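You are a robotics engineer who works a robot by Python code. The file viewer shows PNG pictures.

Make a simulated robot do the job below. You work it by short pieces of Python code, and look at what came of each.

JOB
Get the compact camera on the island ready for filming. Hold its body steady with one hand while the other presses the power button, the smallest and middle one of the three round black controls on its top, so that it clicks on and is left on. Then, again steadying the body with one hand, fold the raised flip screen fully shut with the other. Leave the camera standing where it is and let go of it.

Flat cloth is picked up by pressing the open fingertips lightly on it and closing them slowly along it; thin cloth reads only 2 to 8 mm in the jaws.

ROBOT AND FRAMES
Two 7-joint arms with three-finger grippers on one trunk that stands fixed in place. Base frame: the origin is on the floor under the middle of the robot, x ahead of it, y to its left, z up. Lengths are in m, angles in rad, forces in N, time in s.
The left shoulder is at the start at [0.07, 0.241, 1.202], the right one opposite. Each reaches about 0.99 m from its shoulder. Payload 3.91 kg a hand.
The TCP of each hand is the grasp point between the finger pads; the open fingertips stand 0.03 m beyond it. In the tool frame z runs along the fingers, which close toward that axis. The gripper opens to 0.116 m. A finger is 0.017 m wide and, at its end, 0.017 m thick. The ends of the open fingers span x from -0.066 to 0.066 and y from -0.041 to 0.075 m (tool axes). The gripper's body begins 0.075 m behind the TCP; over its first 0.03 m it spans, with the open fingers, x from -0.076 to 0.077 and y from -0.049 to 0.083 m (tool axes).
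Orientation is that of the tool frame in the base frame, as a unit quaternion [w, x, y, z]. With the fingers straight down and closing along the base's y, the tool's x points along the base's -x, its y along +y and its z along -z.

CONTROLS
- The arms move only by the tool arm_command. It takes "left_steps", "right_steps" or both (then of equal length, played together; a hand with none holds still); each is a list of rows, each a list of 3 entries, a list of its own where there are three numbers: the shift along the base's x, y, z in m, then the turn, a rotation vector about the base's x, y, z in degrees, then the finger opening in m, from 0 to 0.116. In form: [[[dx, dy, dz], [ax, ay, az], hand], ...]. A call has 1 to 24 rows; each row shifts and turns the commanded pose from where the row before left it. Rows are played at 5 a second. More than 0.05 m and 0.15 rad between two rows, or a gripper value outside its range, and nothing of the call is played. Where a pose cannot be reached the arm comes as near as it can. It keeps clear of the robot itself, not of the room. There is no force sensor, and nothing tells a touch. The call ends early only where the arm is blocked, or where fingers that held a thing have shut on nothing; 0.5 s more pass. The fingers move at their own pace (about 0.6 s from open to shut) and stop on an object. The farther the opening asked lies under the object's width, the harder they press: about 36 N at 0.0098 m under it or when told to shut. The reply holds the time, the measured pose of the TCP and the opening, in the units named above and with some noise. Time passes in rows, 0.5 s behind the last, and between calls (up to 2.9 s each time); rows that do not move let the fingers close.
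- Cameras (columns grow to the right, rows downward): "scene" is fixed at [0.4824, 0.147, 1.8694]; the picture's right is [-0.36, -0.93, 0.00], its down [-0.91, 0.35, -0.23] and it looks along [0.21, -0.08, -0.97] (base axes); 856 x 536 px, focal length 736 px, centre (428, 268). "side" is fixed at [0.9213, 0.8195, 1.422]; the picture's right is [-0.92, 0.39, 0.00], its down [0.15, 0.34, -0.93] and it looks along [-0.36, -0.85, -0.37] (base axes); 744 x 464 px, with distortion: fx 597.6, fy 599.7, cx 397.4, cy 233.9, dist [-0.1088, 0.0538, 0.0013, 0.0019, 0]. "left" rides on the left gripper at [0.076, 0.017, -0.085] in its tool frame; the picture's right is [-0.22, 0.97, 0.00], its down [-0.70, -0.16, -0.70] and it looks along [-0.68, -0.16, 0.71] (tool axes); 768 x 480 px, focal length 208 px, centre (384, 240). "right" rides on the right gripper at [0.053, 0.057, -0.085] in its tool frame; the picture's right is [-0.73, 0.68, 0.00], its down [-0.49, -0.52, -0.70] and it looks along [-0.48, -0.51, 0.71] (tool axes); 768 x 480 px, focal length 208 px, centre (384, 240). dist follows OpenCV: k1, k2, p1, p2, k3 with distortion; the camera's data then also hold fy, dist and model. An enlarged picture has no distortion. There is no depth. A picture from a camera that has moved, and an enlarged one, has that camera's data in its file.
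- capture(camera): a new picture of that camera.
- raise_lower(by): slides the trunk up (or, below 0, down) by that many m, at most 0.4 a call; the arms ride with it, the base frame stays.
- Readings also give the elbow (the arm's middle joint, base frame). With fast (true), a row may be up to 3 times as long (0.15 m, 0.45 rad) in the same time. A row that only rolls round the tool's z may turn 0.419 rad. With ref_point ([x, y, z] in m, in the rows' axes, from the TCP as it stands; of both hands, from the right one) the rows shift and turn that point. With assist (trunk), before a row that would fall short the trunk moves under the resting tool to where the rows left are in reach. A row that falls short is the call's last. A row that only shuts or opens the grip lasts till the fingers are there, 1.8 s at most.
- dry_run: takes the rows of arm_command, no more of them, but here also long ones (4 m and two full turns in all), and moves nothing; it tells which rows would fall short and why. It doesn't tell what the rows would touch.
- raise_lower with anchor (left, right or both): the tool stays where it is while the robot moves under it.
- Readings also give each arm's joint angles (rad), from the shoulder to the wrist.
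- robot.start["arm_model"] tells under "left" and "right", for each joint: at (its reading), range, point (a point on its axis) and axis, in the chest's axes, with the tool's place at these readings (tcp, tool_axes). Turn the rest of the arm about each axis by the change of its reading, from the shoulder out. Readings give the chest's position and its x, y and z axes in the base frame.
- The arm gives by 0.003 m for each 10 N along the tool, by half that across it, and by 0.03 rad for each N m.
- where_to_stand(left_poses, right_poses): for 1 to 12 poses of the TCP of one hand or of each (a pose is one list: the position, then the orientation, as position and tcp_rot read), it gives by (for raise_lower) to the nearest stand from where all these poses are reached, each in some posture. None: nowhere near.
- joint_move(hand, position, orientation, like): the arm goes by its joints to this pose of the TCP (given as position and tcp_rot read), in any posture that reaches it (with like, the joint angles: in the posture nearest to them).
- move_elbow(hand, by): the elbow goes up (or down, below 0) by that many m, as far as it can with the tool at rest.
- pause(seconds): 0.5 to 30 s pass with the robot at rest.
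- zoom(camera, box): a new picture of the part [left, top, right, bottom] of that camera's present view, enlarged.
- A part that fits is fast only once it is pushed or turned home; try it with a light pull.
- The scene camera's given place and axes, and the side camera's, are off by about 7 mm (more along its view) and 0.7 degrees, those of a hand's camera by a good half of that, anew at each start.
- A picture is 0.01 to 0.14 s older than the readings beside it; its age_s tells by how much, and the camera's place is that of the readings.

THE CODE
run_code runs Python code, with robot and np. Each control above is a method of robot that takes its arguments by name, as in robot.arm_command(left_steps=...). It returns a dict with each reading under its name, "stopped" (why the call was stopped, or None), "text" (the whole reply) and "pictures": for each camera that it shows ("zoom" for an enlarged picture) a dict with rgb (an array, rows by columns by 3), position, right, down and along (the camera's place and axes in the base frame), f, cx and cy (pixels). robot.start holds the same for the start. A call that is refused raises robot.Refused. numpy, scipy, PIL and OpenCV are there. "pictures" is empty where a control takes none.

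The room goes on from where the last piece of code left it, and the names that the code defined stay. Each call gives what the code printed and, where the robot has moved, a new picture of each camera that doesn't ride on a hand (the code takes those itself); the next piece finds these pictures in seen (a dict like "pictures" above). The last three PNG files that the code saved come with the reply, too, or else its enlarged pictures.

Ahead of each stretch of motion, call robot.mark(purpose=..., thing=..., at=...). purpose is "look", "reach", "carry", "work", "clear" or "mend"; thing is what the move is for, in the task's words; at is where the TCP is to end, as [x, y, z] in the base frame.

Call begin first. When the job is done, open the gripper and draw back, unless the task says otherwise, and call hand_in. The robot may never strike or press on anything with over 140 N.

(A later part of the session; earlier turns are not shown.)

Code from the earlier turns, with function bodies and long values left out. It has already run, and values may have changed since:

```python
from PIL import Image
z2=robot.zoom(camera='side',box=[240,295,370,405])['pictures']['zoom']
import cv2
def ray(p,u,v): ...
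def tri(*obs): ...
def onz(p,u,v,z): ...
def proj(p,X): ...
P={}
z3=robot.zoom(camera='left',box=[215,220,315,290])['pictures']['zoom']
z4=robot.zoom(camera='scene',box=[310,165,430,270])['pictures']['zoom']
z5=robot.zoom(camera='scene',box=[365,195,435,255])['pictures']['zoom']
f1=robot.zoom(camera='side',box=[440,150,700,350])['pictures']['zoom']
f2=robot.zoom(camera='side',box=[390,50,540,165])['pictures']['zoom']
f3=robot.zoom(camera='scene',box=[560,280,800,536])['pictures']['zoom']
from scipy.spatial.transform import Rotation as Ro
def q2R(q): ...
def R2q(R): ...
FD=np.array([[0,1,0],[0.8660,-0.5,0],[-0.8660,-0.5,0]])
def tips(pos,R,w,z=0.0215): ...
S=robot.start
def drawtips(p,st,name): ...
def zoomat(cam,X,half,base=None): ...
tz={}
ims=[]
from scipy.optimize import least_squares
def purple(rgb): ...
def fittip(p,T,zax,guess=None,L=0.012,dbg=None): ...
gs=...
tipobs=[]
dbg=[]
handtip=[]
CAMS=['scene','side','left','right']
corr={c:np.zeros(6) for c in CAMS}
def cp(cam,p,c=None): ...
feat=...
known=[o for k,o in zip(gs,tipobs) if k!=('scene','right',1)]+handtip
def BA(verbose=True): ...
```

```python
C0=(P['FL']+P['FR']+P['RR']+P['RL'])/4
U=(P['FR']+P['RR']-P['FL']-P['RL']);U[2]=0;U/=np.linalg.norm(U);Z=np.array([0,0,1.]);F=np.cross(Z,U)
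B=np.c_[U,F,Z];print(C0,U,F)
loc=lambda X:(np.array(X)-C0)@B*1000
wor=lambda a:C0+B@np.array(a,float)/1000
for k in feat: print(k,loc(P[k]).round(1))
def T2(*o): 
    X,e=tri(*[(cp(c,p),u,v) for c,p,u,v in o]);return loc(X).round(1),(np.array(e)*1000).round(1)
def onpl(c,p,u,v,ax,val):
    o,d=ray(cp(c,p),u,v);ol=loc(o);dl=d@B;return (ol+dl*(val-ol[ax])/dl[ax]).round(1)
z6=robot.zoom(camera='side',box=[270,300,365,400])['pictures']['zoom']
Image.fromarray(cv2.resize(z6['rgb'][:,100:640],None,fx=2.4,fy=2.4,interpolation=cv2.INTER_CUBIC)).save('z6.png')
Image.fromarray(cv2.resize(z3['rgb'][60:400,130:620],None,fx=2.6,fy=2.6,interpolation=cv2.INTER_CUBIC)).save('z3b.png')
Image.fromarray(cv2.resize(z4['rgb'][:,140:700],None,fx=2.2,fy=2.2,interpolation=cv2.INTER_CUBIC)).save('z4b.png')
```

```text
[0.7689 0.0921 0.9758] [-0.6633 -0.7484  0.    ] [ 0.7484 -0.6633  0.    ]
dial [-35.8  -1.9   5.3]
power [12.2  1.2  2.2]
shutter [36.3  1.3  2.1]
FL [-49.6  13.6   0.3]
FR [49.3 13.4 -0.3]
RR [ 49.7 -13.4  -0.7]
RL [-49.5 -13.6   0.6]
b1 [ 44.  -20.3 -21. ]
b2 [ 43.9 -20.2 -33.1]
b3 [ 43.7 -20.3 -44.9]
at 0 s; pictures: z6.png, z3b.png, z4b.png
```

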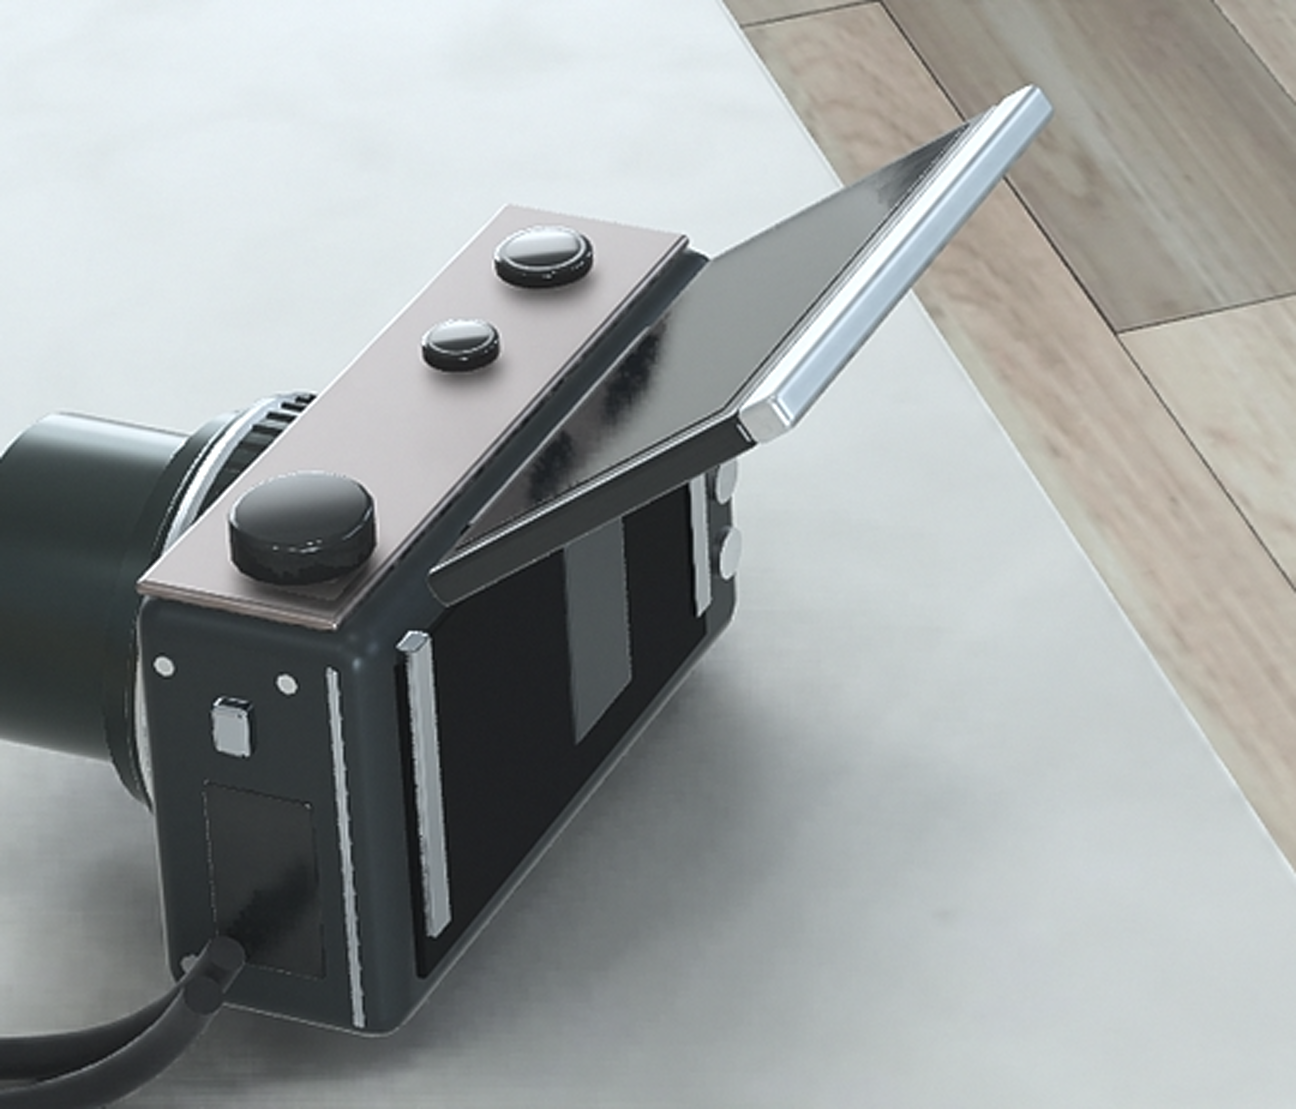

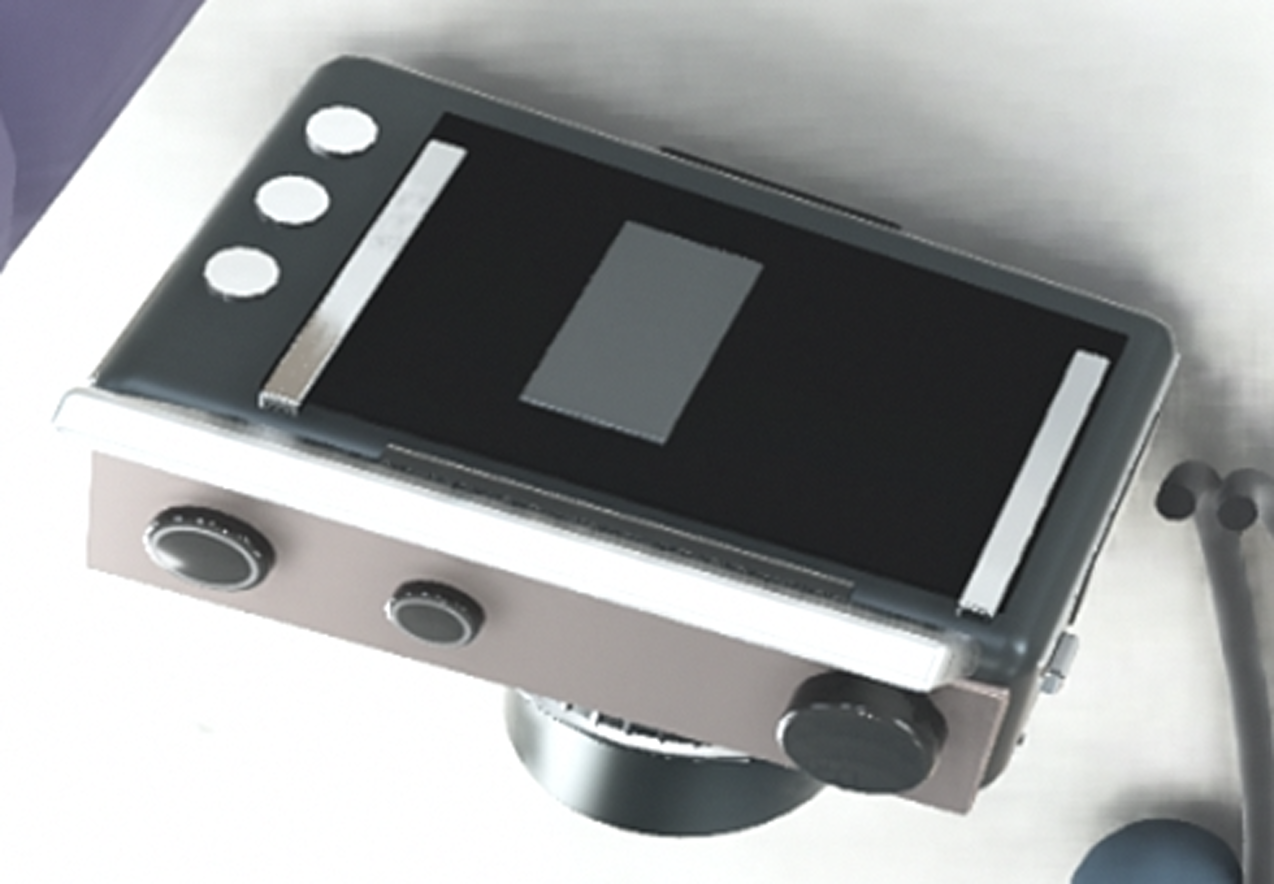

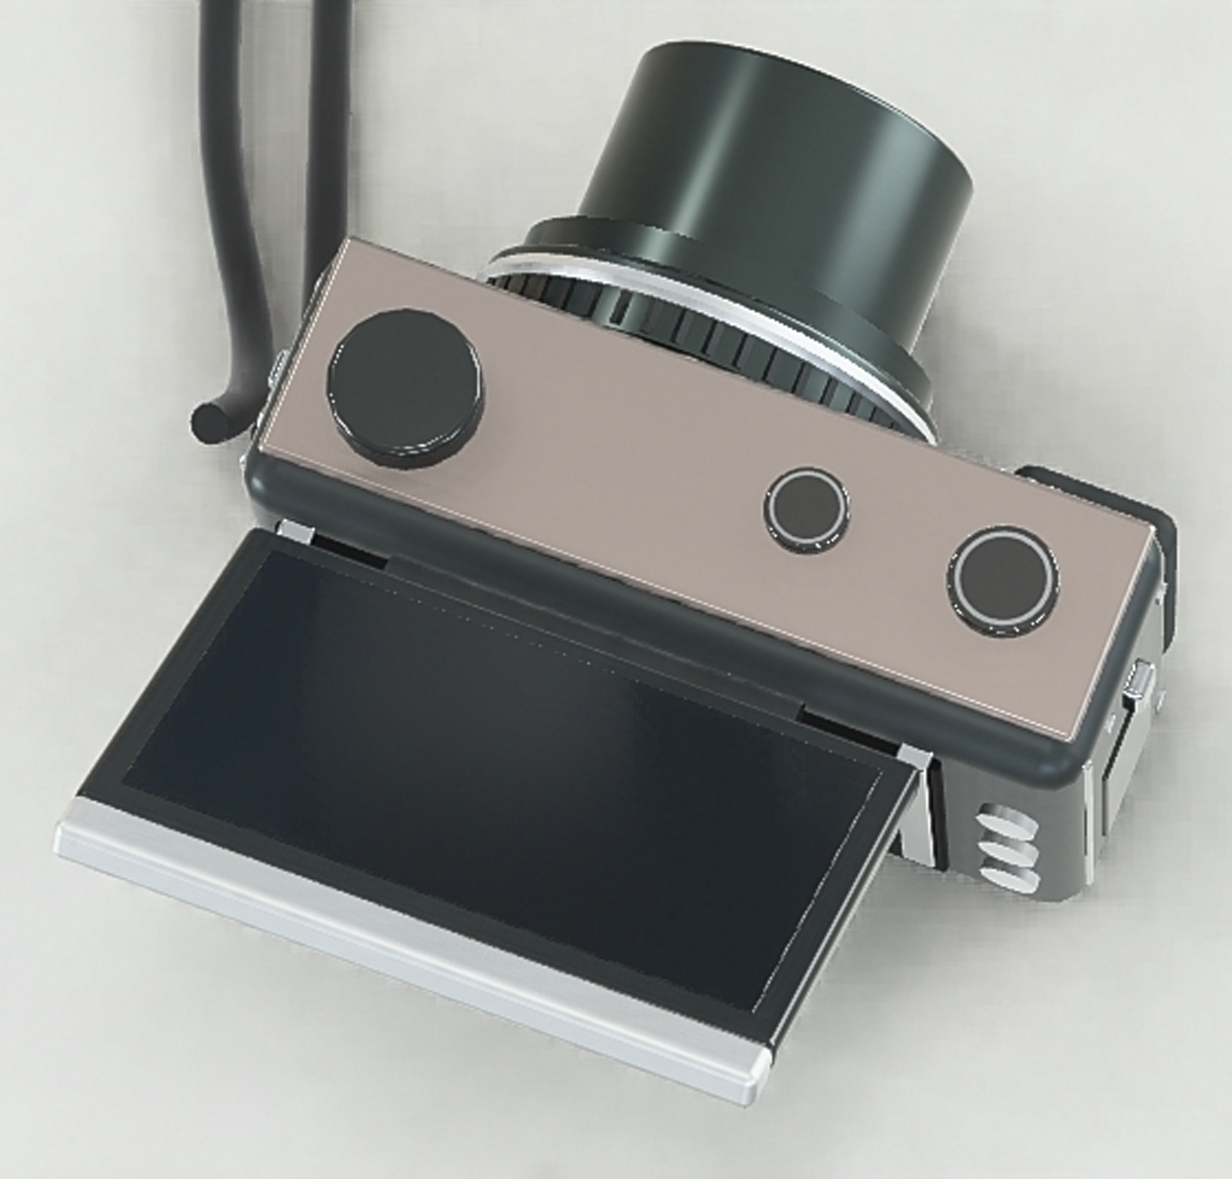

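```python
s6=lambda u,v:('side',z6,(u+.5)/2.4-.5+100,(v+.5)/2.4-.5)
s3=lambda u,v:('left',z3,(u+.5)/2.6-.5+130,(v+.5)/2.6-.5+60)
s4=lambda u,v:('scene',z4,(u+.5)/2.2-.5+140,(v+.5)/2.2-.5)
print('scr tip L top',T2(s6(774,400),s4(62,822)))
print('scr tip L bot',T2(s6(786,428),s4(55,852)))
print('scr tip R top',T2(s6(1034,86),s4(757,1075)))
print('scr tip R bot',T2(s6(1052,112),s4(750,1104)))
print('scr root L top',T2(s6(430,572),s4(252,528)))
print('scr root R top',T2(s6(708,260),s4(918,768)))
print('rail L top',T2(s6(414,648),s4(293,540),s3(977,603)))
print('rail L bot',T2(s6(440,930),s3(1092,355)))
print('rail R bot',T2(s6(703,612),s3(449,145),s4(920,863)))
print('black BL',T2(s6(422,980),s3(1128,337)))
print('black BR',T2(s4(946,872),s3(444,112)))
print('hinge L',T2(s4(392,555),s3(851,598)), 'hinge R',T2(s4(804,703),s3(382,460)))
print('bottom rear', onpl(*s6(600,778),1,-17), onpl(*s6(300,1020),0,-50))
print('grip', onpl(*s4(1030,466),2,-10),onpl(*s4(1172,520),2,-10),onpl(*s4(1172,520),0,51),onpl(*s4(1176,635),0,51))
print('lug',onpl(*s4(1148,678),1,0),onpl(*s6(232,708),1,0),onpl(*s6(163,664),1,10))
print('lens',onpl(*s4(645,57),2,-31),onpl(*s4(972,182),2,-31),onpl(*s4(937,440),2,-25),onpl(*s4(482,277),2,-25))
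sc,sd,lf,rt=[S['pictures'][k] for k in CAMS]
print('tripod foot near',T2(('scene',sc,355,133),('side',sd,207,381),('left',lf,293,279)))
print('tripod knee',T2(('scene',sc,372,52),('side',sd,172,305)))
print('tripod foot right',T2(('scene',sc,521,62),('left',lf,219,294),('right',rt,480,271)))
print('tripod top',T2(('side',sd,137,208),('left',lf,222,379),('right',rt,581,346)))
print('mic end',T2(('scene',sc,612,76),('side',sd,213,266),('right',rt,434,280)))
zt=C0[2]-0.060
for uv in((165,384),(485,263),(855,122),(109,398)): print('edge',onz(cp('scene',sc),*uv,zt))
```

```text
scr tip L top (array([-44.8, -71.2,  39.9]), array([0.4, 0.4]))
scr tip L bot (array([-45.2, -73.4,  36.6]), array([0.2, 0.2]))
scr tip R top (array([ 35.7, -70.9,  39.8]), array([0.2, 0.2]))
scr tip R bot (array([ 35.7, -73.4,  36.4]), array([0.1, 0.1]))
scr root L top (array([-45.3, -24.5,   6.9]), array([0.1, 0.1]))
scr root R top (array([ 35.2, -23.8,   5.7]), array([0.2, 0.2]))
rail L top (array([-43. , -20.6,  -6. ]), array([0.3, 0.3, 0.4]))
rail L bot (array([-43.1, -20.9, -46.9]), array([0.4, 0.4]))
rail R bot (array([ 32.7, -21.3, -47.4]), array([0.3, 0.4, 0.3]))
black BL (array([-46.1, -19.6, -52.6]), array([0.5, 0.5]))
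black BR (array([ 35.5, -20.3, -52.3]), array([0.1, 0.1]))
hinge L (array([-30.4, -19.9,  -1.7]), array([0.7, 0.7])) hinge R (array([ 20.2, -19.9,  -1.7]), array([0.9, 0.9]))
bottom rear [  8.7 -17.  -59.6] [-50.   -4.2 -60.1]
grip [ 32.4  18.4 -10. ] [ 50.1  18.  -10. ] [51.  15.8 -2.3] [ 51.   17.  -52.3]
lug [ 53.9   0.  -12.8] [-52.7  -0.  -13.1] [-51.4  10.   -9.7]
lens [-31.6  56.3 -31. ] [ 10.7  55.3 -31. ] [ 19.1  21.9 -25. ] [-38.5  21.9 -25. ]
tripod foot near (array([-75.8, 105.8, -51.2]), array([0.4, 0.4, 0.6]))
tripod knee (array([-65.7, 165.3,  58.1]), array([9.5, 9.5]))
tripod foot right (array([105.7, 294.8, -56. ]), array([1.4, 3. , 2.5]))
tripod top (array([ -5.9, 248.6, 164.7]), array([2.8, 5.3, 3.4]))
mic end (array([238. , 311. , -43.5]), array([4.6, 2.5, 4.3]))
edge [0.663  0.4263 0.9158]
edge [ 0.6631 -0.0213  0.9158]
edge [ 0.6648 -0.591   0.9158]
edge [0.6718 0.4984 0.9158]
at 0 s; pictures: none, as the robot has not moved
```

```python
import itertools
def rz(a): return Ro.from_euler('z',a,degrees=True).as_matrix()
CAMT={'left':(np.array([76,17,-85.]),np.array([[-0.22,0.97,0],[-0.70,-0.16,-0.70],[-0.68,-0.16,0.71]]).T),
      'right':(np.array([53,57,-85.]),np.array([[-0.73,0.68,0],[-0.49,-0.52,-0.70],[-0.48,-0.51,0.71]]).T)}
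def boxes(h,w):
    r=w*500+8.5;bs=[]
    for a in(90,-30,210):
        R=rz(a)
        bs.append((R@[r+2,0,-75],R,np.array([12,11,12.])))
        bs.append((R@[52,0,-96],R,np.array([26,11,10.])))
    c,R=CAMT[h];bs.append((c-R[:,2]*15,R,np.array([14,14,14.])))
    R=rz(150)@Ro.from_euler('y',-25,degrees=True).as_matrix();bs.append((rz(150)@[55,0,-95],R,np.array([17,17,15.])))
    return bs
def drawmodel(cam,p,st,name):
    p=cp(cam,p);im=p['rgb'].copy()
    for h in('left','right'):
        Rt=q2R(st[h+'_tcp_rot']);t=np.array(st[h+'_position'])
        for c,R,e in boxes(h,st[h+'_width']):
            cs={s:proj(p,t+Rt@(c+R@(e*s))/1000) for s in itertools.product((-1,1),repeat=3)}
            for a,b in itertools.combinations(cs,2):
                if sum(x!=y for x,y in zip(a,b))==1: cv2.line(im,tuple(int(v) for v in cs[a]),tuple(int(v) for v in cs[b]),(255,255,0),1,cv2.LINE_AA)
    Image.fromarray(im).save(name)
drawmodel('side',f1,S,'f1.png');drawmodel('side',f2,S,'f2.png');drawmodel('scene',f3,S,'f3.png')
```

```text
at 0 s; pictures: f1.png, f2.png, f3.png
```

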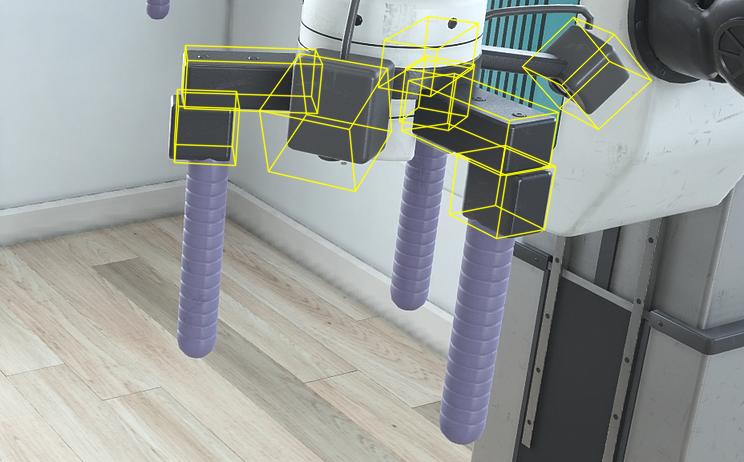

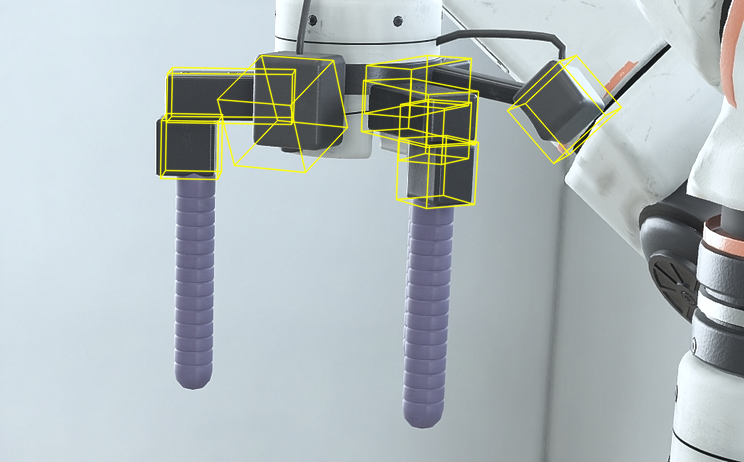

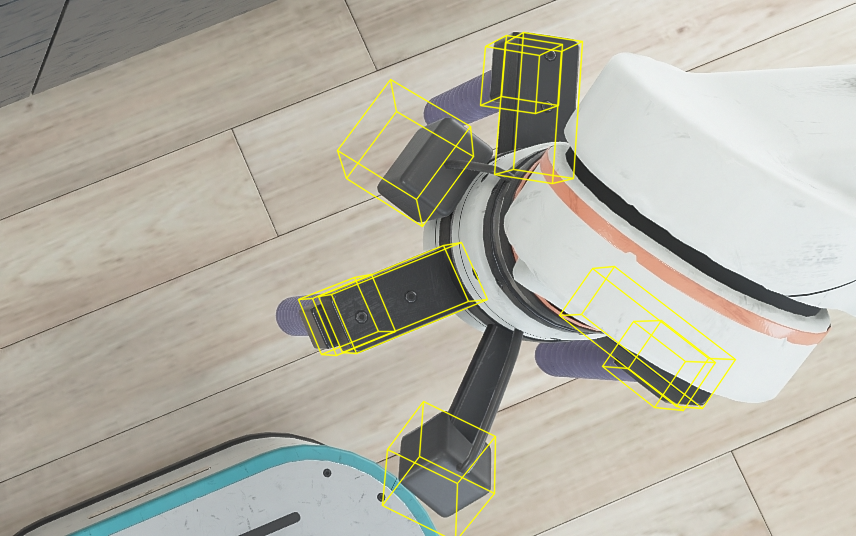

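```python
def boxes(h,w):
    r=max(w*500+8.5,9.8);bs=[]
    for a in(90,-30,210):
        R=rz(a)
        bs.append((R@[r+3,0,-75],R,np.array([13,11,12.])))
        bs.append((R@[52,0,-96],R,np.array([26,11,10.])))
    c,R=CAMT[h];bs.append((c-R[:,2]*14,R,np.array([14,14,14.])))
    bs.append((rz(150)@[46,0,-97],rz(150),np.array([13,17,18.])))
    return bs
def caps(h,w):
    r=max(w*500+8.5,9.8)
    return [(d*r+[0,0,21.5],d*r+[0,0,-63],8.5) for d in FD]+[(np.array([0,0,-100.]),np.array([0,0,-170.]),37),(np.array([0,0,-205.]),np.array([0,0,-235.]),58)]
def toloc(h,w,pos,R):
    Rl=B.T@R;t=loc(pos)
    return [(t+Rl@c,Rl@Rb,e) for c,Rb,e in boxes(h,w)],[(t+Rl@a,t+Rl@b,r) for a,b,r in caps(h,w)]
g3=np.array([s for s in itertools.product(np.linspace(-1,1,7),repeat=3) if max(map(abs,s))==1])
def samp(m):
    pts=[c+(g3*e)@R.T for c,R,e in m[0]];rad=[np.zeros(len(g3)) for _ in m[0]]
    for a,b,r in m[1]:
        pts.append(np.linspace(a,b,30));rad.append(np.full(30,r))
    return np.vstack(pts),np.concatenate(rad)
def sdf(m,X):
    ds=[]
    for c,R,e in m[0]:
        q=abs((X-c)@R)-e;ds.append(np.linalg.norm(np.maximum(q,0),axis=1)+np.minimum(q.max(1),0))
    for a,b,r in m[1]:
        t=np.clip((X-a)@(b-a)/((b-a)@(b-a)),0,1);ds.append(np.linalg.norm(X-a-t[:,None]*(b-a),axis=1)-r)
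    return np.min(ds,0)
def clear(m1,m2):
    X,r=samp(m1);d=sdf(m2,X)-r;i=d.argmin();return round(d[i],1),X[i].round()
R0=q2R([0,0,1,0])
def lean(yaw,dirdeg,ang):
    d=np.array([np.cos(np.radians(dirdeg)),np.sin(np.radians(dirdeg)),0])
    return Ro.from_rotvec(np.cross(Z,d)*np.radians(ang)).as_matrix()@rz(yaw)@R0
aU=np.degrees(np.arctan2(U[1],U[0]))%360
def tipoff(i,w): return (FD[i]*max(w*500+8.5,9.8)+[0,0,21.5])/1000
def rpose(th,mid=(47,-0.3,-11.5),w=0.045):
    R=lean(aU-210,aU,th);return wor(mid)-R@(tipoff(0,w)+tipoff(2,w))/2,R
for th in(35,40):
    pr,Rr=rpose(th);mr=toloc('right',0.045,pr,Rr)
    print(th,pr,[c[0].round(1) for c in mr[1][:3]],[c[0].round(1) for c in toloc('right',0.062,pr,Rr)[1][:3]])
    for yaw,dr,an in[(0,90,25),(0,90,30),(0,90,35),(20,110,30),(15,100,30),(-12,90,30),(48,138,25),(48,105,30)]:
        R=lean(yaw,dr,an)
        p1=wor((12.2,1.2,8))-R@tipoff(0,0);m1=toloc('left',0,p1,R)
        p2=wor((0,-33,-38))-R@tipoff(2,0);m2=toloc('left',0,p2,R)
        print('  ',yaw,dr,an,clear(m1,mr),clear(m2,mr),clear((m1[0],m1[1][3:]),mr),clear((m2[0],m2[1][3:]),mr))
pr,Rr=rpose(37);R=lean(15,100,30)
print(robot.where_to_stand(right_poses=[list(pr)+R2q(Rr)],left_poses=[list(wor((12.2,1.2,8))-R@tipoff(0,0))+R2q(R)])['text'])
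```

```text
35 [0.7209 0.0384 0.9731] [array([ 47. , -27.1, -11.5]), array([ 85.1,  -0.3, -38.2]), array([ 47. ,  26.5, -11.5])] [array([ 43.5, -34.5,  -9.1]), array([ 92.1,  -0.3, -43. ]), array([43.5, 33.9, -9.1])]
   0 90 25 (np.float64(21.1), array([28.,  4., 14.])) (np.float64(30.6), array([  8., -48., -30.])) (np.float64(36.2), array([ 59., -40., 130.])) (np.float64(51.0), array([ 42., -90.,  78.]))
   0 90 30 (np.float64(22.1), array([27.,  3., 15.])) (np.float64(31.1), array([ 10., -47., -35.])) (np.float64(43.9), array([ 46., -67., 121.])) (np.float64(60.8), array([ 35., -96.,  77.]))
   0 90 35 (np.float64(23.3), array([27.,  3., 16.])) (np.float64(31.2), array([ 11., -46., -38.])) (np.float64(49.6), array([ 40., -67., 122.])) (np.float64(70.8), array([  27., -103.,   75.]))
   20 110 30 (np.float64(20.5), array([26.,  8., 15.])) (np.float64(25.9), array([ 13., -45., -30.])) (np.float64(22.1), array([ 69., -81.,  94.])) (np.float64(37.7), array([ 54., -81.,  77.]))
   15 100 30 (np.float64(21.0), array([26.,  7., 16.])) (np.float64(27.2), array([ 12., -45., -32.])) (np.float64(32.0), array([ 58., -83.,  98.])) (np.float64(44.4), array([ 45., -83.,  80.]))
   -12 90 30 (np.float64(23.4), array([28., -0., 14.])) (np.float64(34.6), array([  8., -48., -37.])) (np.float64(42.7), array([ 49., -64., 123.])) (np.float64(75.9), array([  30., -111.,   69.]))
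   48 138 25 (np.float64(-8.5), array([101., -51.,  94.])) (np.float64(6.3), array([ 79., -62.,  89.])) (np.float64(-8.5), array([101., -51.,  94.])) (np.float64(6.3), array([ 79., -62.,  89.]))
   48 105 30 (np.float64(18.2), array([ 66., -66., 105.])) (np.float64(20.6), array([ 14., -38., -26.])) (np.float64(18.2), array([ 66., -66., 105.])) (np.float64(33.2), array([ 76., -99.,  82.]))
40 [0.7204 0.0379 0.9709] [array([ 47. , -27.1, -11.5]), array([ 82.6,  -0.3, -41.4]), array([ 47. ,  26.5, -11.5])] [array([ 43.7, -34.5,  -8.8]), array([ 89.1,  -0.3, -46.9]), array([43.7, 33.9, -8.8])]
   0 90 25 (np.float64(21.7), array([28.,  4., 14.])) (np.float64(30.6), array([  8., -48., -30.])) (np.float64(44.7), array([ 59., -40., 130.])) (np.float64(57.4), array([ 42., -90.,  78.]))
   0 90 30 (np.float64(22.8), array([27.,  3., 15.])) (np.float64(31.1), array([ 10., -47., -35.])) (np.float64(53.4), array([ 46., -67., 121.])) (np.float64(67.2), array([ 35., -96.,  77.]))
   0 90 35 (np.float64(24.0), array([27.,  3., 16.])) (np.float64(31.2), array([ 11., -46., -38.])) (np.float64(59.2), array([ 40., -67., 122.])) (np.float64(77.2), array([  27., -103.,   75.]))
   20 110 30 (np.float64(21.2), array([26.,  8., 15.])) (np.float64(25.9), array([ 13., -45., -30.])) (np.float64(28.4), array([ 69., -81.,  94.])) (np.float64(43.5), array([ 54., -81.,  77.]))
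   15 100 30 (np.float64(21.7), array([26.,  7., 16.])) (np.float64(27.2), array([ 12., -45., -32.])) (np.float64(39.7), array([ 58., -83.,  98.])) (np.float64(51.3), array([ 45., -83.,  80.]))
   -12 90 30 (np.float64(23.9), array([19., 14., 16.])) (np.float64(34.6), array([  8., -48., -37.])) (np.float64(52.2), array([ 49., -64., 123.])) (np.float64(79.6), array([ -5., -75.,  41.]))
   48 138 25 (np.float64(-5.4), array([106., -59.,  98.])) (np.float64(10.8), array([ 81., -65.,  88.])) (np.float64(-5.4), array([106., -59.,  98.])) (np.float64(10.8), array([ 81., -65.,  88.]))
   48 105 30 (np.float64(24.0), array([20., 14., 16.])) (np.float64(20.6), array([ 14., -38., -26.])) (np.float64(27.8), array([ 66., -66., 105.])) (np.float64(38.0), array([ 76., -99.,  82.]))
by: 0.0
at 0 s; pictures: scene, side
```

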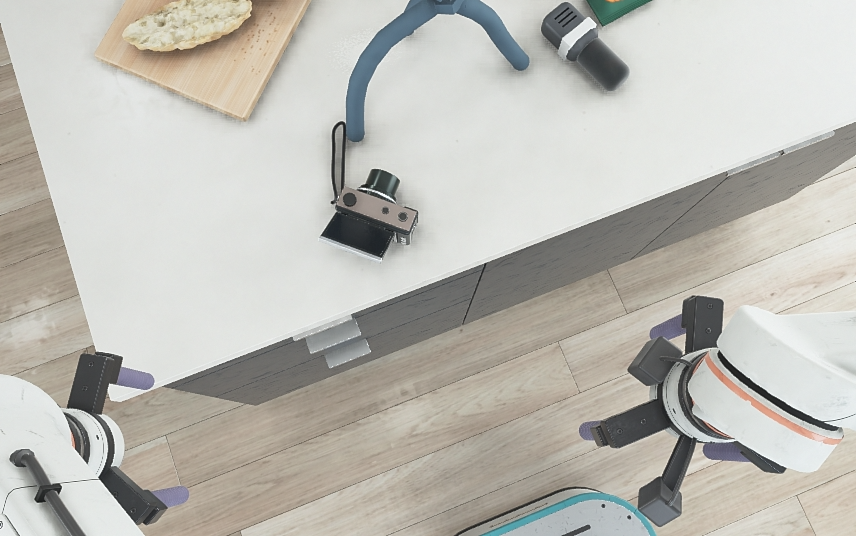

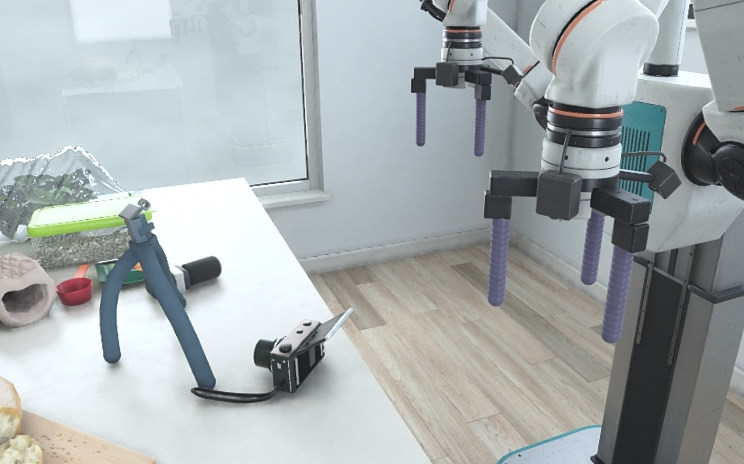

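```python
from scipy.spatial.transform import Slerp
st=S
cmd={h:[np.array(S[h+'_position']),q2R(S[h+'_tcp_rot']),0.116] for h in('left','right')}
def rows_from(h,poses):
    p,R,w=cmd[h];rows=[]
    for p2,R2,w2 in poses:
        rows.append([[float(v) for v in p2-p],[float(v) for v in Ro.from_matrix(R2@R.T).as_rotvec(degrees=True)],float(w2)]);p,R=p2,R2
    return rows
def path(h,p2,R2,w2,n,via=None,start=None,rfrac=0.85):
    p,R,w=start or cmd[h];sl=Slerp([0,1],Ro.from_matrix([R,R2]));out=[]
    for k in range(1,n+1):
        t=k/n;s=t*t*(3-2*t)
        q=p+(p2-p)*s if via is None else (1-s)**2*p+2*s*(1-s)*via+s*s*p2
        tr=min(1,t/rfrac);sr=tr*tr*(3-2*tr)
        out.append((q,sl(sr).as_matrix(),w2))
    return out
def go(**kw):
    global st
    st=robot.arm_command(**{h+'_steps':rows_from(h,ps) for h,ps in kw.items()})
    for h,ps in kw.items(): cmd[h]=list(ps[-1])
    rep()
def rep():
    print('t',st['clock'],'stopped',st['stopped'],'chest',st['chest position'])
    for h in cmd:
        print(h,st[h+'_position'],'err loc mm',((np.array(st[h+'_position'])-cmd[h][0])@B*1000).round(1),'rot err',(Ro.from_matrix(q2R(st[h+'_tcp_rot'])@cmd[h][1].T).as_rotvec(degrees=True)@B).round(2),'w',st[h+'_width'],'elbow',st[h+'_elbow'])
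        print('   tips',[loc(np.array(st[h+'_position'])+q2R(st[h+'_tcp_rot'])@tipoff(i,st[h+'_width'])).round(1) for i in range(3)])
pr,Rr=rpose(37)
pre=pr-Rr[:,2]*0.045
RL=lean(15,100,28)
pl=wor((12.2,1.2,10.7))-RL@tipoff(0,0)
plh=pl+np.array([-0.02,0.06,0.085])
PR=path('right',pre,Rr,0.062,16,via=pre-Rr[:,2]*0.15)
PL=path('left',plh,RL,0.0,16,via=plh+np.array([-0.04,0.1,0.07]))
print(robot.dry_run(right_steps=rows_from('right',PR+[(pr,Rr,0.062)]*4),left_steps=rows_from('left',PL+[(plh,RL,0),(pl,RL,0),(wor((0,-75,0))-RL@tipoff(2,0),RL,0),(wor((0,-33,-38))-RL@tipoff(2,0),RL,0)]))['text'])
print(max(np.linalg.norm(r[0]) for r in rows_from('right',PR)),max(np.linalg.norm(r[0]) for r in rows_from('left',PL)))
print([loc(p+R@tipoff(0,0)).round() for p,R,w in PL[8:]])
```

```text
every row is in reach
0.03389664835589491 0.031545917730610384
[array([ -59., -153.,  142.]), array([ -50., -127.,  133.]), array([ -42., -105.,  125.]), array([-35., -87., 116.]), array([-28., -72., 108.]), array([-24., -62., 102.]), array([-21., -56.,  97.]), array([-19., -54.,  96.])]
at 0 s; pictures: scene, side
```

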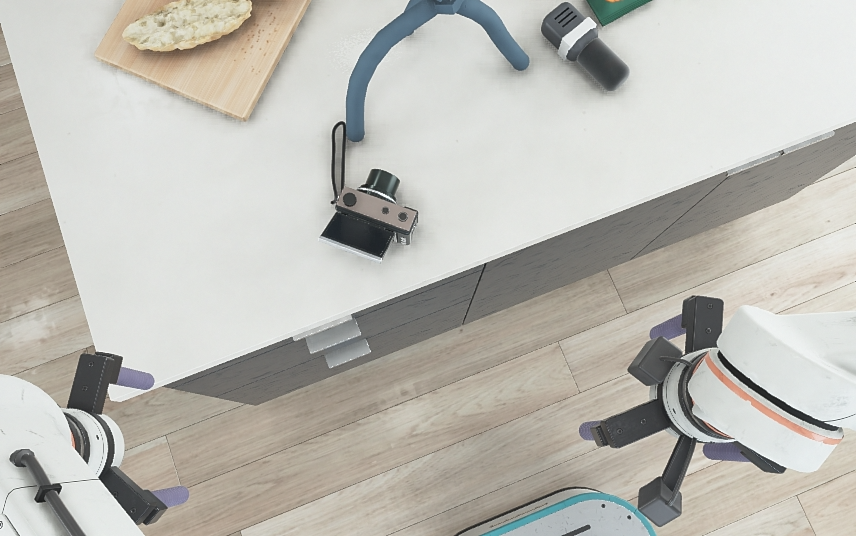

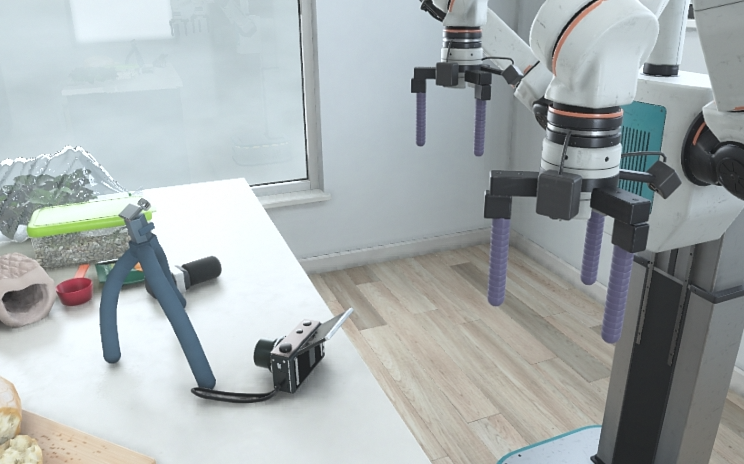

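```python
robot.mark(purpose='reach',thing='compact camera body',at=[float(v) for v in pr])
go(right=PR,left=PL)
print(st['text'])
def look(cam,X,half):
    return zoomat(cam,X,half)
r1=robot.capture(camera='right')['pictures']['right'];l1=robot.capture(camera='left')['pictures']['left']
zr1=zoomat('right',wor((30,-5,-15)),75,r1);zl1=zoomat('left',wor((10,-15,-10)),60,l1)
st1=st
Image.fromarray(np.vstack([r1['rgb'],l1['rgb']])).save('a.png')
def big(p,name,k=1.6): Image.fromarray(cv2.resize(p['rgb'],None,fx=k,fy=k,interpolation=cv2.INTER_CUBIC)).save(name)
big(zr1,'b.png');big(zl1,'c.png')
```

```text
t 4.3 stopped None chest [0.0053, -0.0007, 1.2013]
left [0.7419, 0.1437, 1.0952] err loc mm [ 0.3 -0.2  0.1] rot err [ 0.09  0.05 -0.17] w 0.008 elbow [0.3532, 0.221, 1.4406]
   tips [array([-20.5, -55.8,  94.5]), array([ -2.5, -48. , 103.7]), array([-20.4, -35.8, 102.9])]
right [0.702, 0.0178, 1.0091] err loc mm [ 0.6 -0.5  1. ] rot err [-0.05 -0.05  0.13] w 0.0615 elbow [0.3947, -0.3994, 1.2806]
   tips [array([ 71.4, -34.8,  27.9]), array([118.4,  -0.8,  -7.5]), array([71.3, 33.1, 27.8])]
clock: 4.3
left_position: [0.7419, 0.1437, 1.0952]
left_tcp_rot: [0.011, -0.125, 0.962, -0.242]
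left_width: 0.008
left_joint angles: [2.354, -0.065, -0.105, 1.248, 1.052, -1.332, 0.304]
left_elbow: [0.3532, 0.221, 1.4406]
right_position: [0.702, 0.0178, 1.0091]
right_tcp_rot: [0.245, -0.153, 0.936, 0.201]
right_width: 0.0615
right_joint angles: [1.843, 0.529, 1.199, 1.669, 1.365, 0.81, -2.489]
right_elbow: [0.3947, -0.3994, 1.2806]
left joints allow a turn about the tool's z of: [4.189, -2.618]
right joints allow a turn about the tool's z of: [6.283, -0.524]
trunk travel left (down, up): [-0.739, 0.101]
chest position: [0.0053, -0.0007, 1.2013]
chest axes: [[1.0, 0.0, -0.0048], [0.0, 1.0, 0.0001], [0.0048, -0.0001, 1.0]]
at 4 s; pictures: scene, side, a.png, b.png, c.png
```

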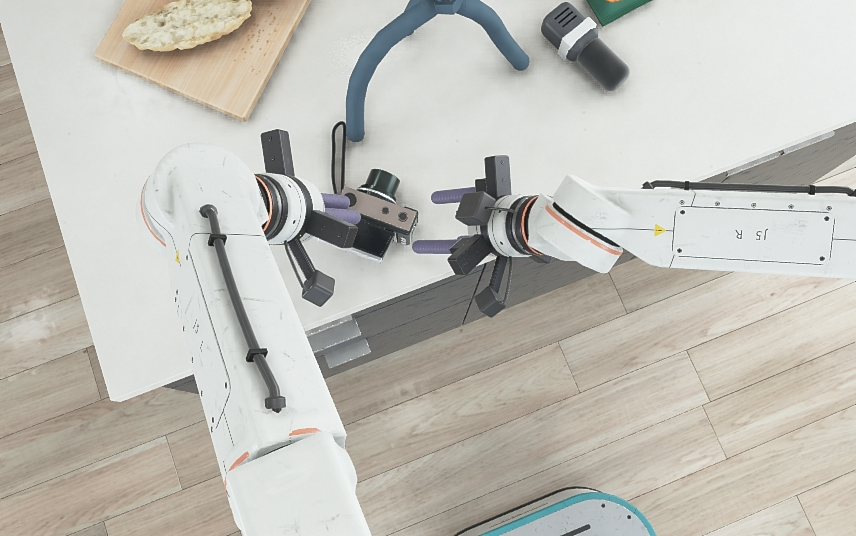

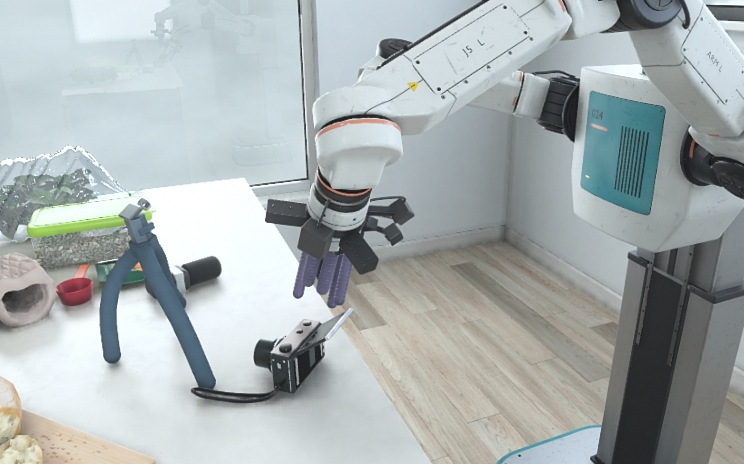

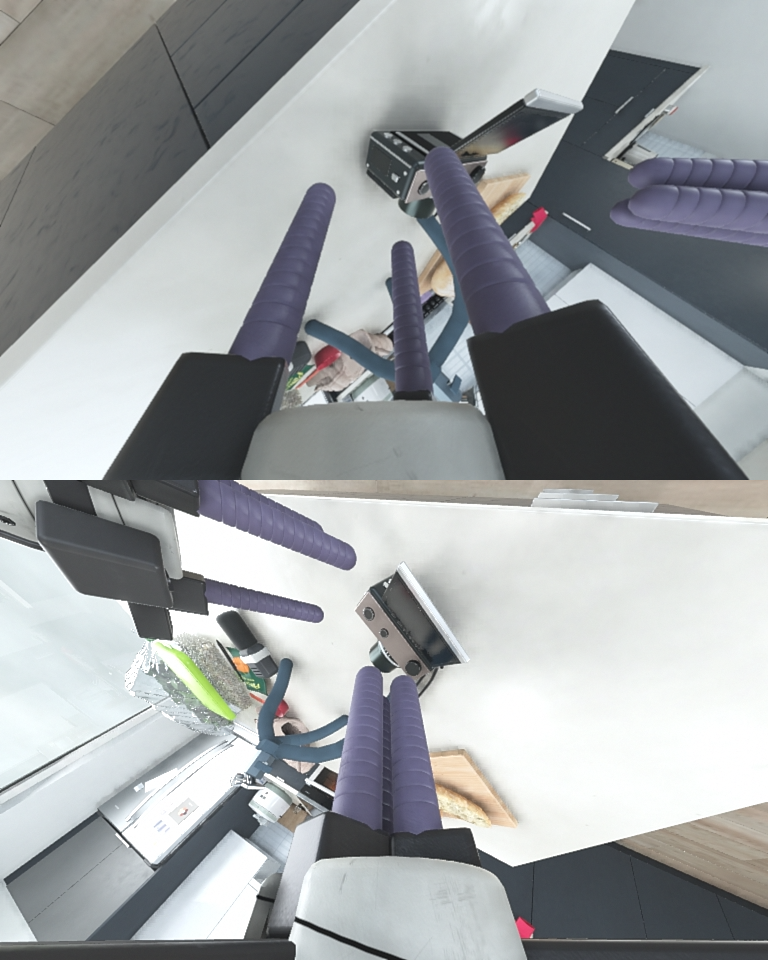

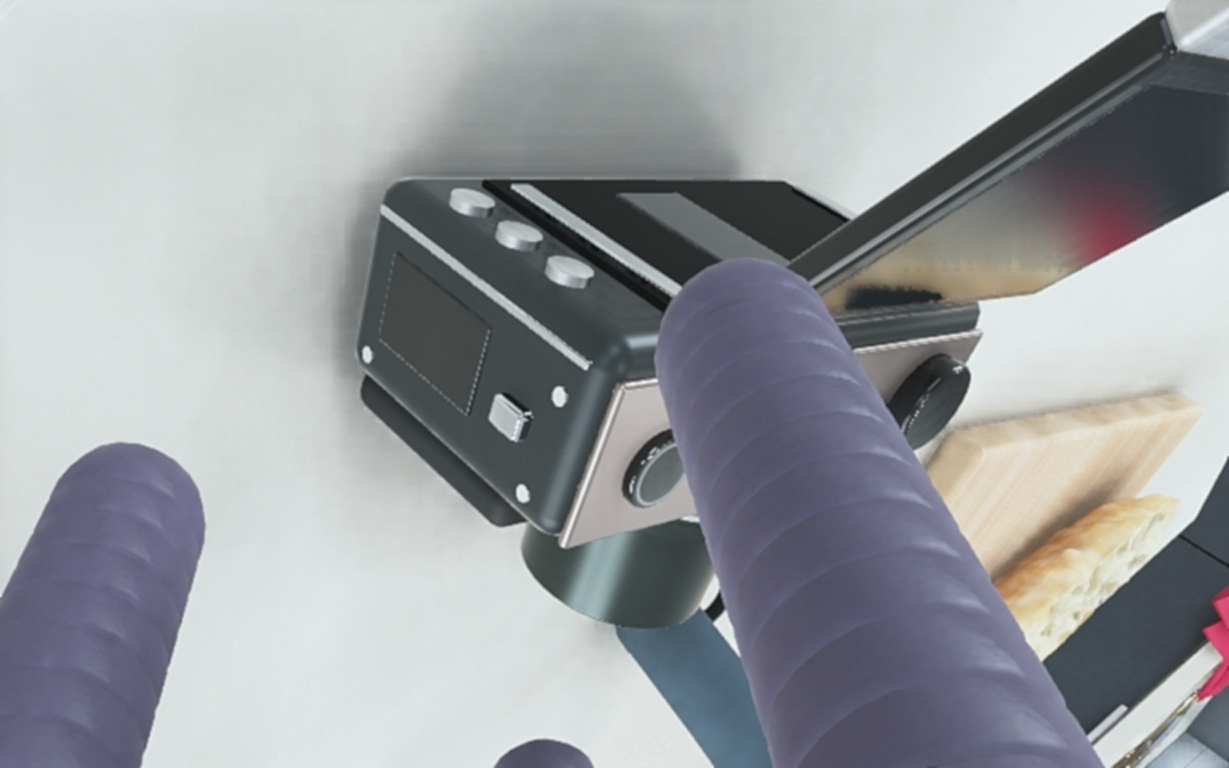

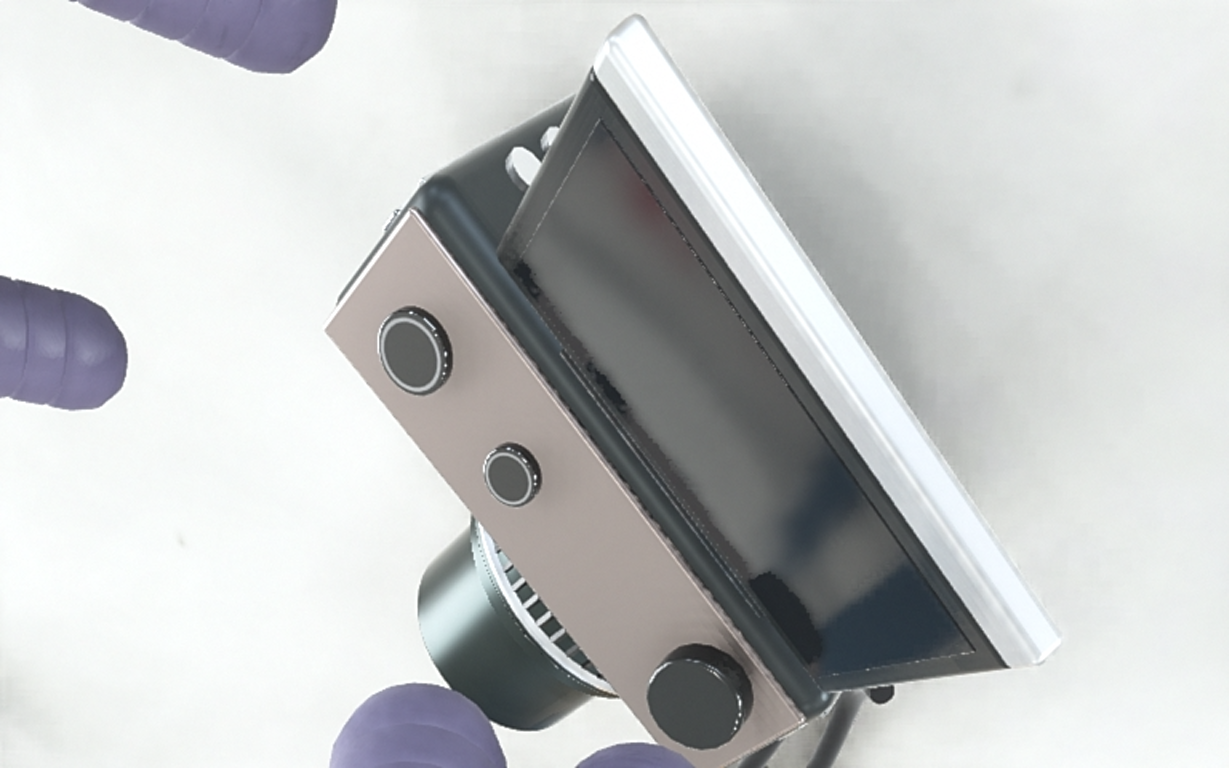

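```python
k16=lambda c,p,u,v:(c,p,(u+.5)/1.6-.5,(v+.5)/1.6-.5)
for n,(u,v) in {'b1':(570,268),'b2':(519,232),'b3':(472,200),'RR':(625,387),'FR':(565,548),'RL':(983,333)}.items():
    o=k16('right',zr1,u,v);print(n,(proj(cp('right',zr1),P[n])*1.6).round(),u,v);feat[n].append(o)
for n,(u,v) in {'power':(510,476),'shutter':(412,353),'dial':(694,703),'FR':(325,329),'RR':(412,210),'RL':(803,720)}.items():
    o=k16('left',zl1,u,v);print(n,(proj(cp('left',zl1),P[n])*1.6).round(),u,v);feat[n].append(o)
dbg=[]
for cam,h,i in[('scene','right',0),('scene','right',2),('left','right',2),('left','right',0),('right','right',0),('right','right',1),('right','right',2),('left','left',0),('left','left',1),('side','right',2)]:
    R=q2R(st[h+'_tcp_rot']);T=tips(st[h+'_position'],R,st[h+'_width'])[i]
    p=zoomat(cam,T,45)
    x,n=fittip(p,T,R[:,2],proj(cp(cam,p),T),dbg=dbg,L=0.004);print(cam,h,i,x,n,proj(cp(cam,p),T))
    known.append((cam,p,x[:2],T))
while len(dbg)%4: dbg.append(dbg[0]*0)
Image.fromarray(np.vstack([np.hstack(dbg[i:i+4]) for i in range(0,len(dbg),4)])).save('m.png')
BA()
for k in feat: print(k,loc(P[k]).round(1))
```

```text
b1 [561. 260.] 570 268
b2 [511. 225.] 519 232
b3 [466. 193.] 472 200
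RR [610. 376.] 625 387
FR [557. 535.] 565 548
RL [976. 324.] 983 333
power [510. 482.] 510 476
shutter [410. 357.] 412 353
dial [697. 710.] 694 703
FR [324. 331.] 325 329
RR [411. 211.] 412 210
RL [806. 728.] 803 720
scene right 0 [363.3809 266.7241   7.9974] 131 [365.5969 263.4503]
scene right 2 [361.1349 271.1796   7.9012] 129 [364.8646 267.9007]
left right 2 [397.063  251.9081   7.8547] 165 [392.8906 256.579 ]
left right 0 [392.5962 261.8358   8.0969] 230 [388.6488 267.8883]
right right 0 [425.3032 221.8682   8.7089] 277 [398.5548 212.8701]
right right 1 [390.7444 231.7598   8.6273] 247 [378.0339 223.3707]
right right 2 [402.0675 245.1677   8.5411] 208 [386.9635 232.8873]
left left 0 [384.6229 258.5064   7.9099] 229 [382.7437 261.7513]
left left 1 [390.7897 260.4316   7.9347] 236 [388.6453 263.4583]
side right 2 [382.5951 240.0332   7.9285] 102 [380.3485 240.476 ]
scene [ 0.0001 -0.0012 -0.0129 -0.0019  0.0149 -0.0052]
side [ 0.0001  0.0006  0.0009  0.0041 -0.0022  0.0005]
left [ 0.0003 -0.0018 -0.003  -0.0035 -0.0054 -0.0018]
right [-0.0016  0.0003  0.0045 -0.0011  0.0007 -0.0047]
dial [0.7913 0.1193 0.981 ] [0.0004 0.0004 0.0005]
power [0.7618 0.0815 0.9781] [0.0004 0.0004 0.0006]
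shutter [0.7459 0.0636 0.978 ] [0.0003 0.0004 0.0006]
FL [0.8122 0.1196 0.9763] [0.0004 0.0005 0.0006]
FR [0.7464 0.0457 0.9759] [0.0003 0.0003 0.0004]
RR [0.7262 0.0636 0.9758] [0.0003 0.0003 0.0005]
RL [0.7915 0.1373 0.9764] [0.0004 0.0004 0.0005]
b1 [0.7247 0.0721 0.9552] [0.0004 0.0004 0.0006]
b2 [0.7248 0.0721 0.943 ] [0.0005 0.0004 0.0006]
b3 [0.725  0.0721 0.9311] [0.0005 0.0004 0.0007]
cost 53.59986546706597 148 [-0.5  0.1 -0.   0.6 -0.6 -0.8  0.4  0.3 -0.6 -0.1  0.6  0.2  0.1 -0.
 -0.4  0.2  0.5 -0.4  1.4 -0.9  0.3 -1.5  0.8 -1.1  3.4  1.1  2.1  1.1
  2.9  2.7  0.1 -0.7  0.8 -0.5 -1.3  0.9 -0.7  0.5 -3.2 -0.7 -1.2 -1.
 -2.5 -2.1  0.3 -0.   0.1 -0.2 -0.8  1.1  1.1  0.5  0.4  0.9 -0.4  0.6
  0.4  1.1  0.4  0.3  0.3 -0.1  0.3 -0.4 -0.4  0.9  0.5  0.5  0.7  0.4
  0.7  0.4 -0.8  0.4 -0.6 -0.4 -0.3 -0.7 -0.2 -1.1 -1.  -0.2 -0.7 -0.6
 -0.4 -0.7 -0.4 -1.  -0.8  0.3 -0.9 -0.1  0.  -0.7 -0.9 -0.5 -0.3  0.2
  0.7  0.2  0.4 -0.3 -0.6 -0.3  0.5  1.3 -0.1  0.2  0.   0.2 -0.2  0.1
 -0.1  0.3  0.   0.1 -0.1  0.2 -0.1 -0.  -0.1 -0.3  0.1  0.2]
dial [-35.2  -1.3   5.2]
power [12.6  1.7  2.2]
shutter [36.6  1.7  2.2]
FL [-49.3  14.2   0.5]
FR [49.6 14.   0. ]
RR [ 49.6 -13.   -0. ]
RL [-48.8 -13.    0.6]
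b1 [ 44.3 -19.8 -20.6]
b2 [ 44.2 -19.7 -32.8]
b3 [ 44.1 -19.6 -44.8]
at 7 s; pictures: m.png
```

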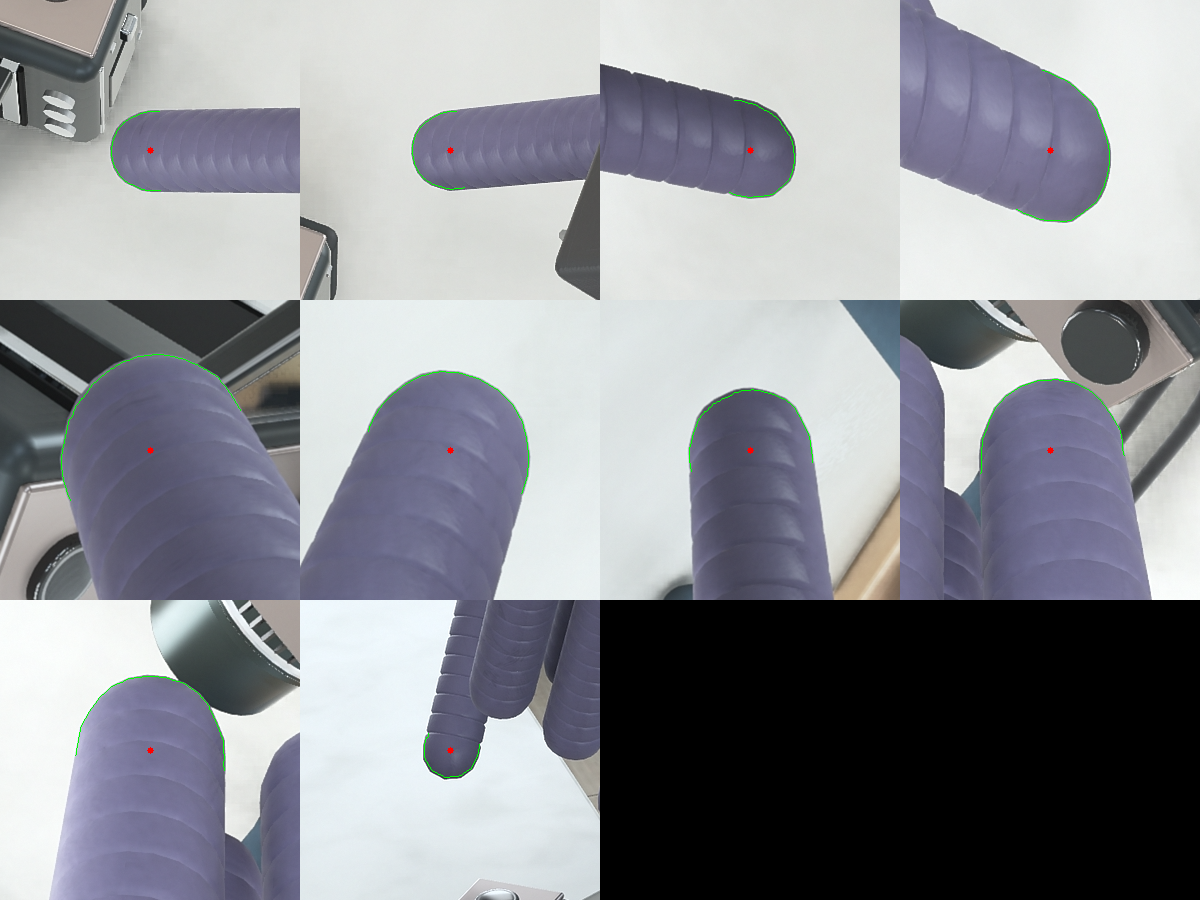

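```python
for i in range(3):
    c=robot.capture(camera='right');p=c['pictures']['right'];print({k:v for k,v in c.items() if k not in('pictures','text')},p['position'],p['along'])
for h,ps in(('right',[(S,rt),(st1,r1)]),('left',[(S,lf),(st1,l1)])):
    for s,p in ps:
        R=q2R(s[h+'_tcp_rot']);print(h,R.T@(p['position']-s[h+'_position']),R.T@p['right'],R.T@p['along'])
    R=cmd[h][1];print(' cmd',R.T@(p['position']-cmd[h][0]),R.T@p['right'],R.T@p['along'])
```

```text
{'stopped': None, 'taken': ''} [0.6006 0.0199 1.0672] [ 0.8783 -0.0348 -0.4768]
{'stopped': None, 'taken': ''} [0.6006 0.0199 1.0672] [ 0.8783 -0.0348 -0.4768]
{'stopped': None, 'taken': ''} [0.6006 0.0199 1.0672] [ 0.8783 -0.0348 -0.4768]
right [ 0.0551  0.0565 -0.0834] [-0.7316  0.6817 -0.0032] [-0.4781 -0.5098  0.7153]
right [ 0.0539  0.0584 -0.0859] [-0.7325  0.6808 -0.0014] [-0.4775 -0.5122  0.7138]
 cmd [ 0.054   0.0586 -0.0872] [-0.7316  0.6818 -0.0011] [-0.4769 -0.5106  0.7154]
left [ 0.0746  0.0175 -0.0846] [-0.2246  0.9745 -0.001 ] [-0.6812 -0.1563  0.7153]
left [ 0.0742  0.0175 -0.0835] [-0.2234  0.9747 -0.0015] [-0.682  -0.1552  0.7147]
 cmd [ 0.0745  0.0178 -0.0835] [-0.2267  0.974  -0.0008] [-0.6815 -0.158   0.7145]
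at 9 s; pictures: none, as the robot has not moved
```

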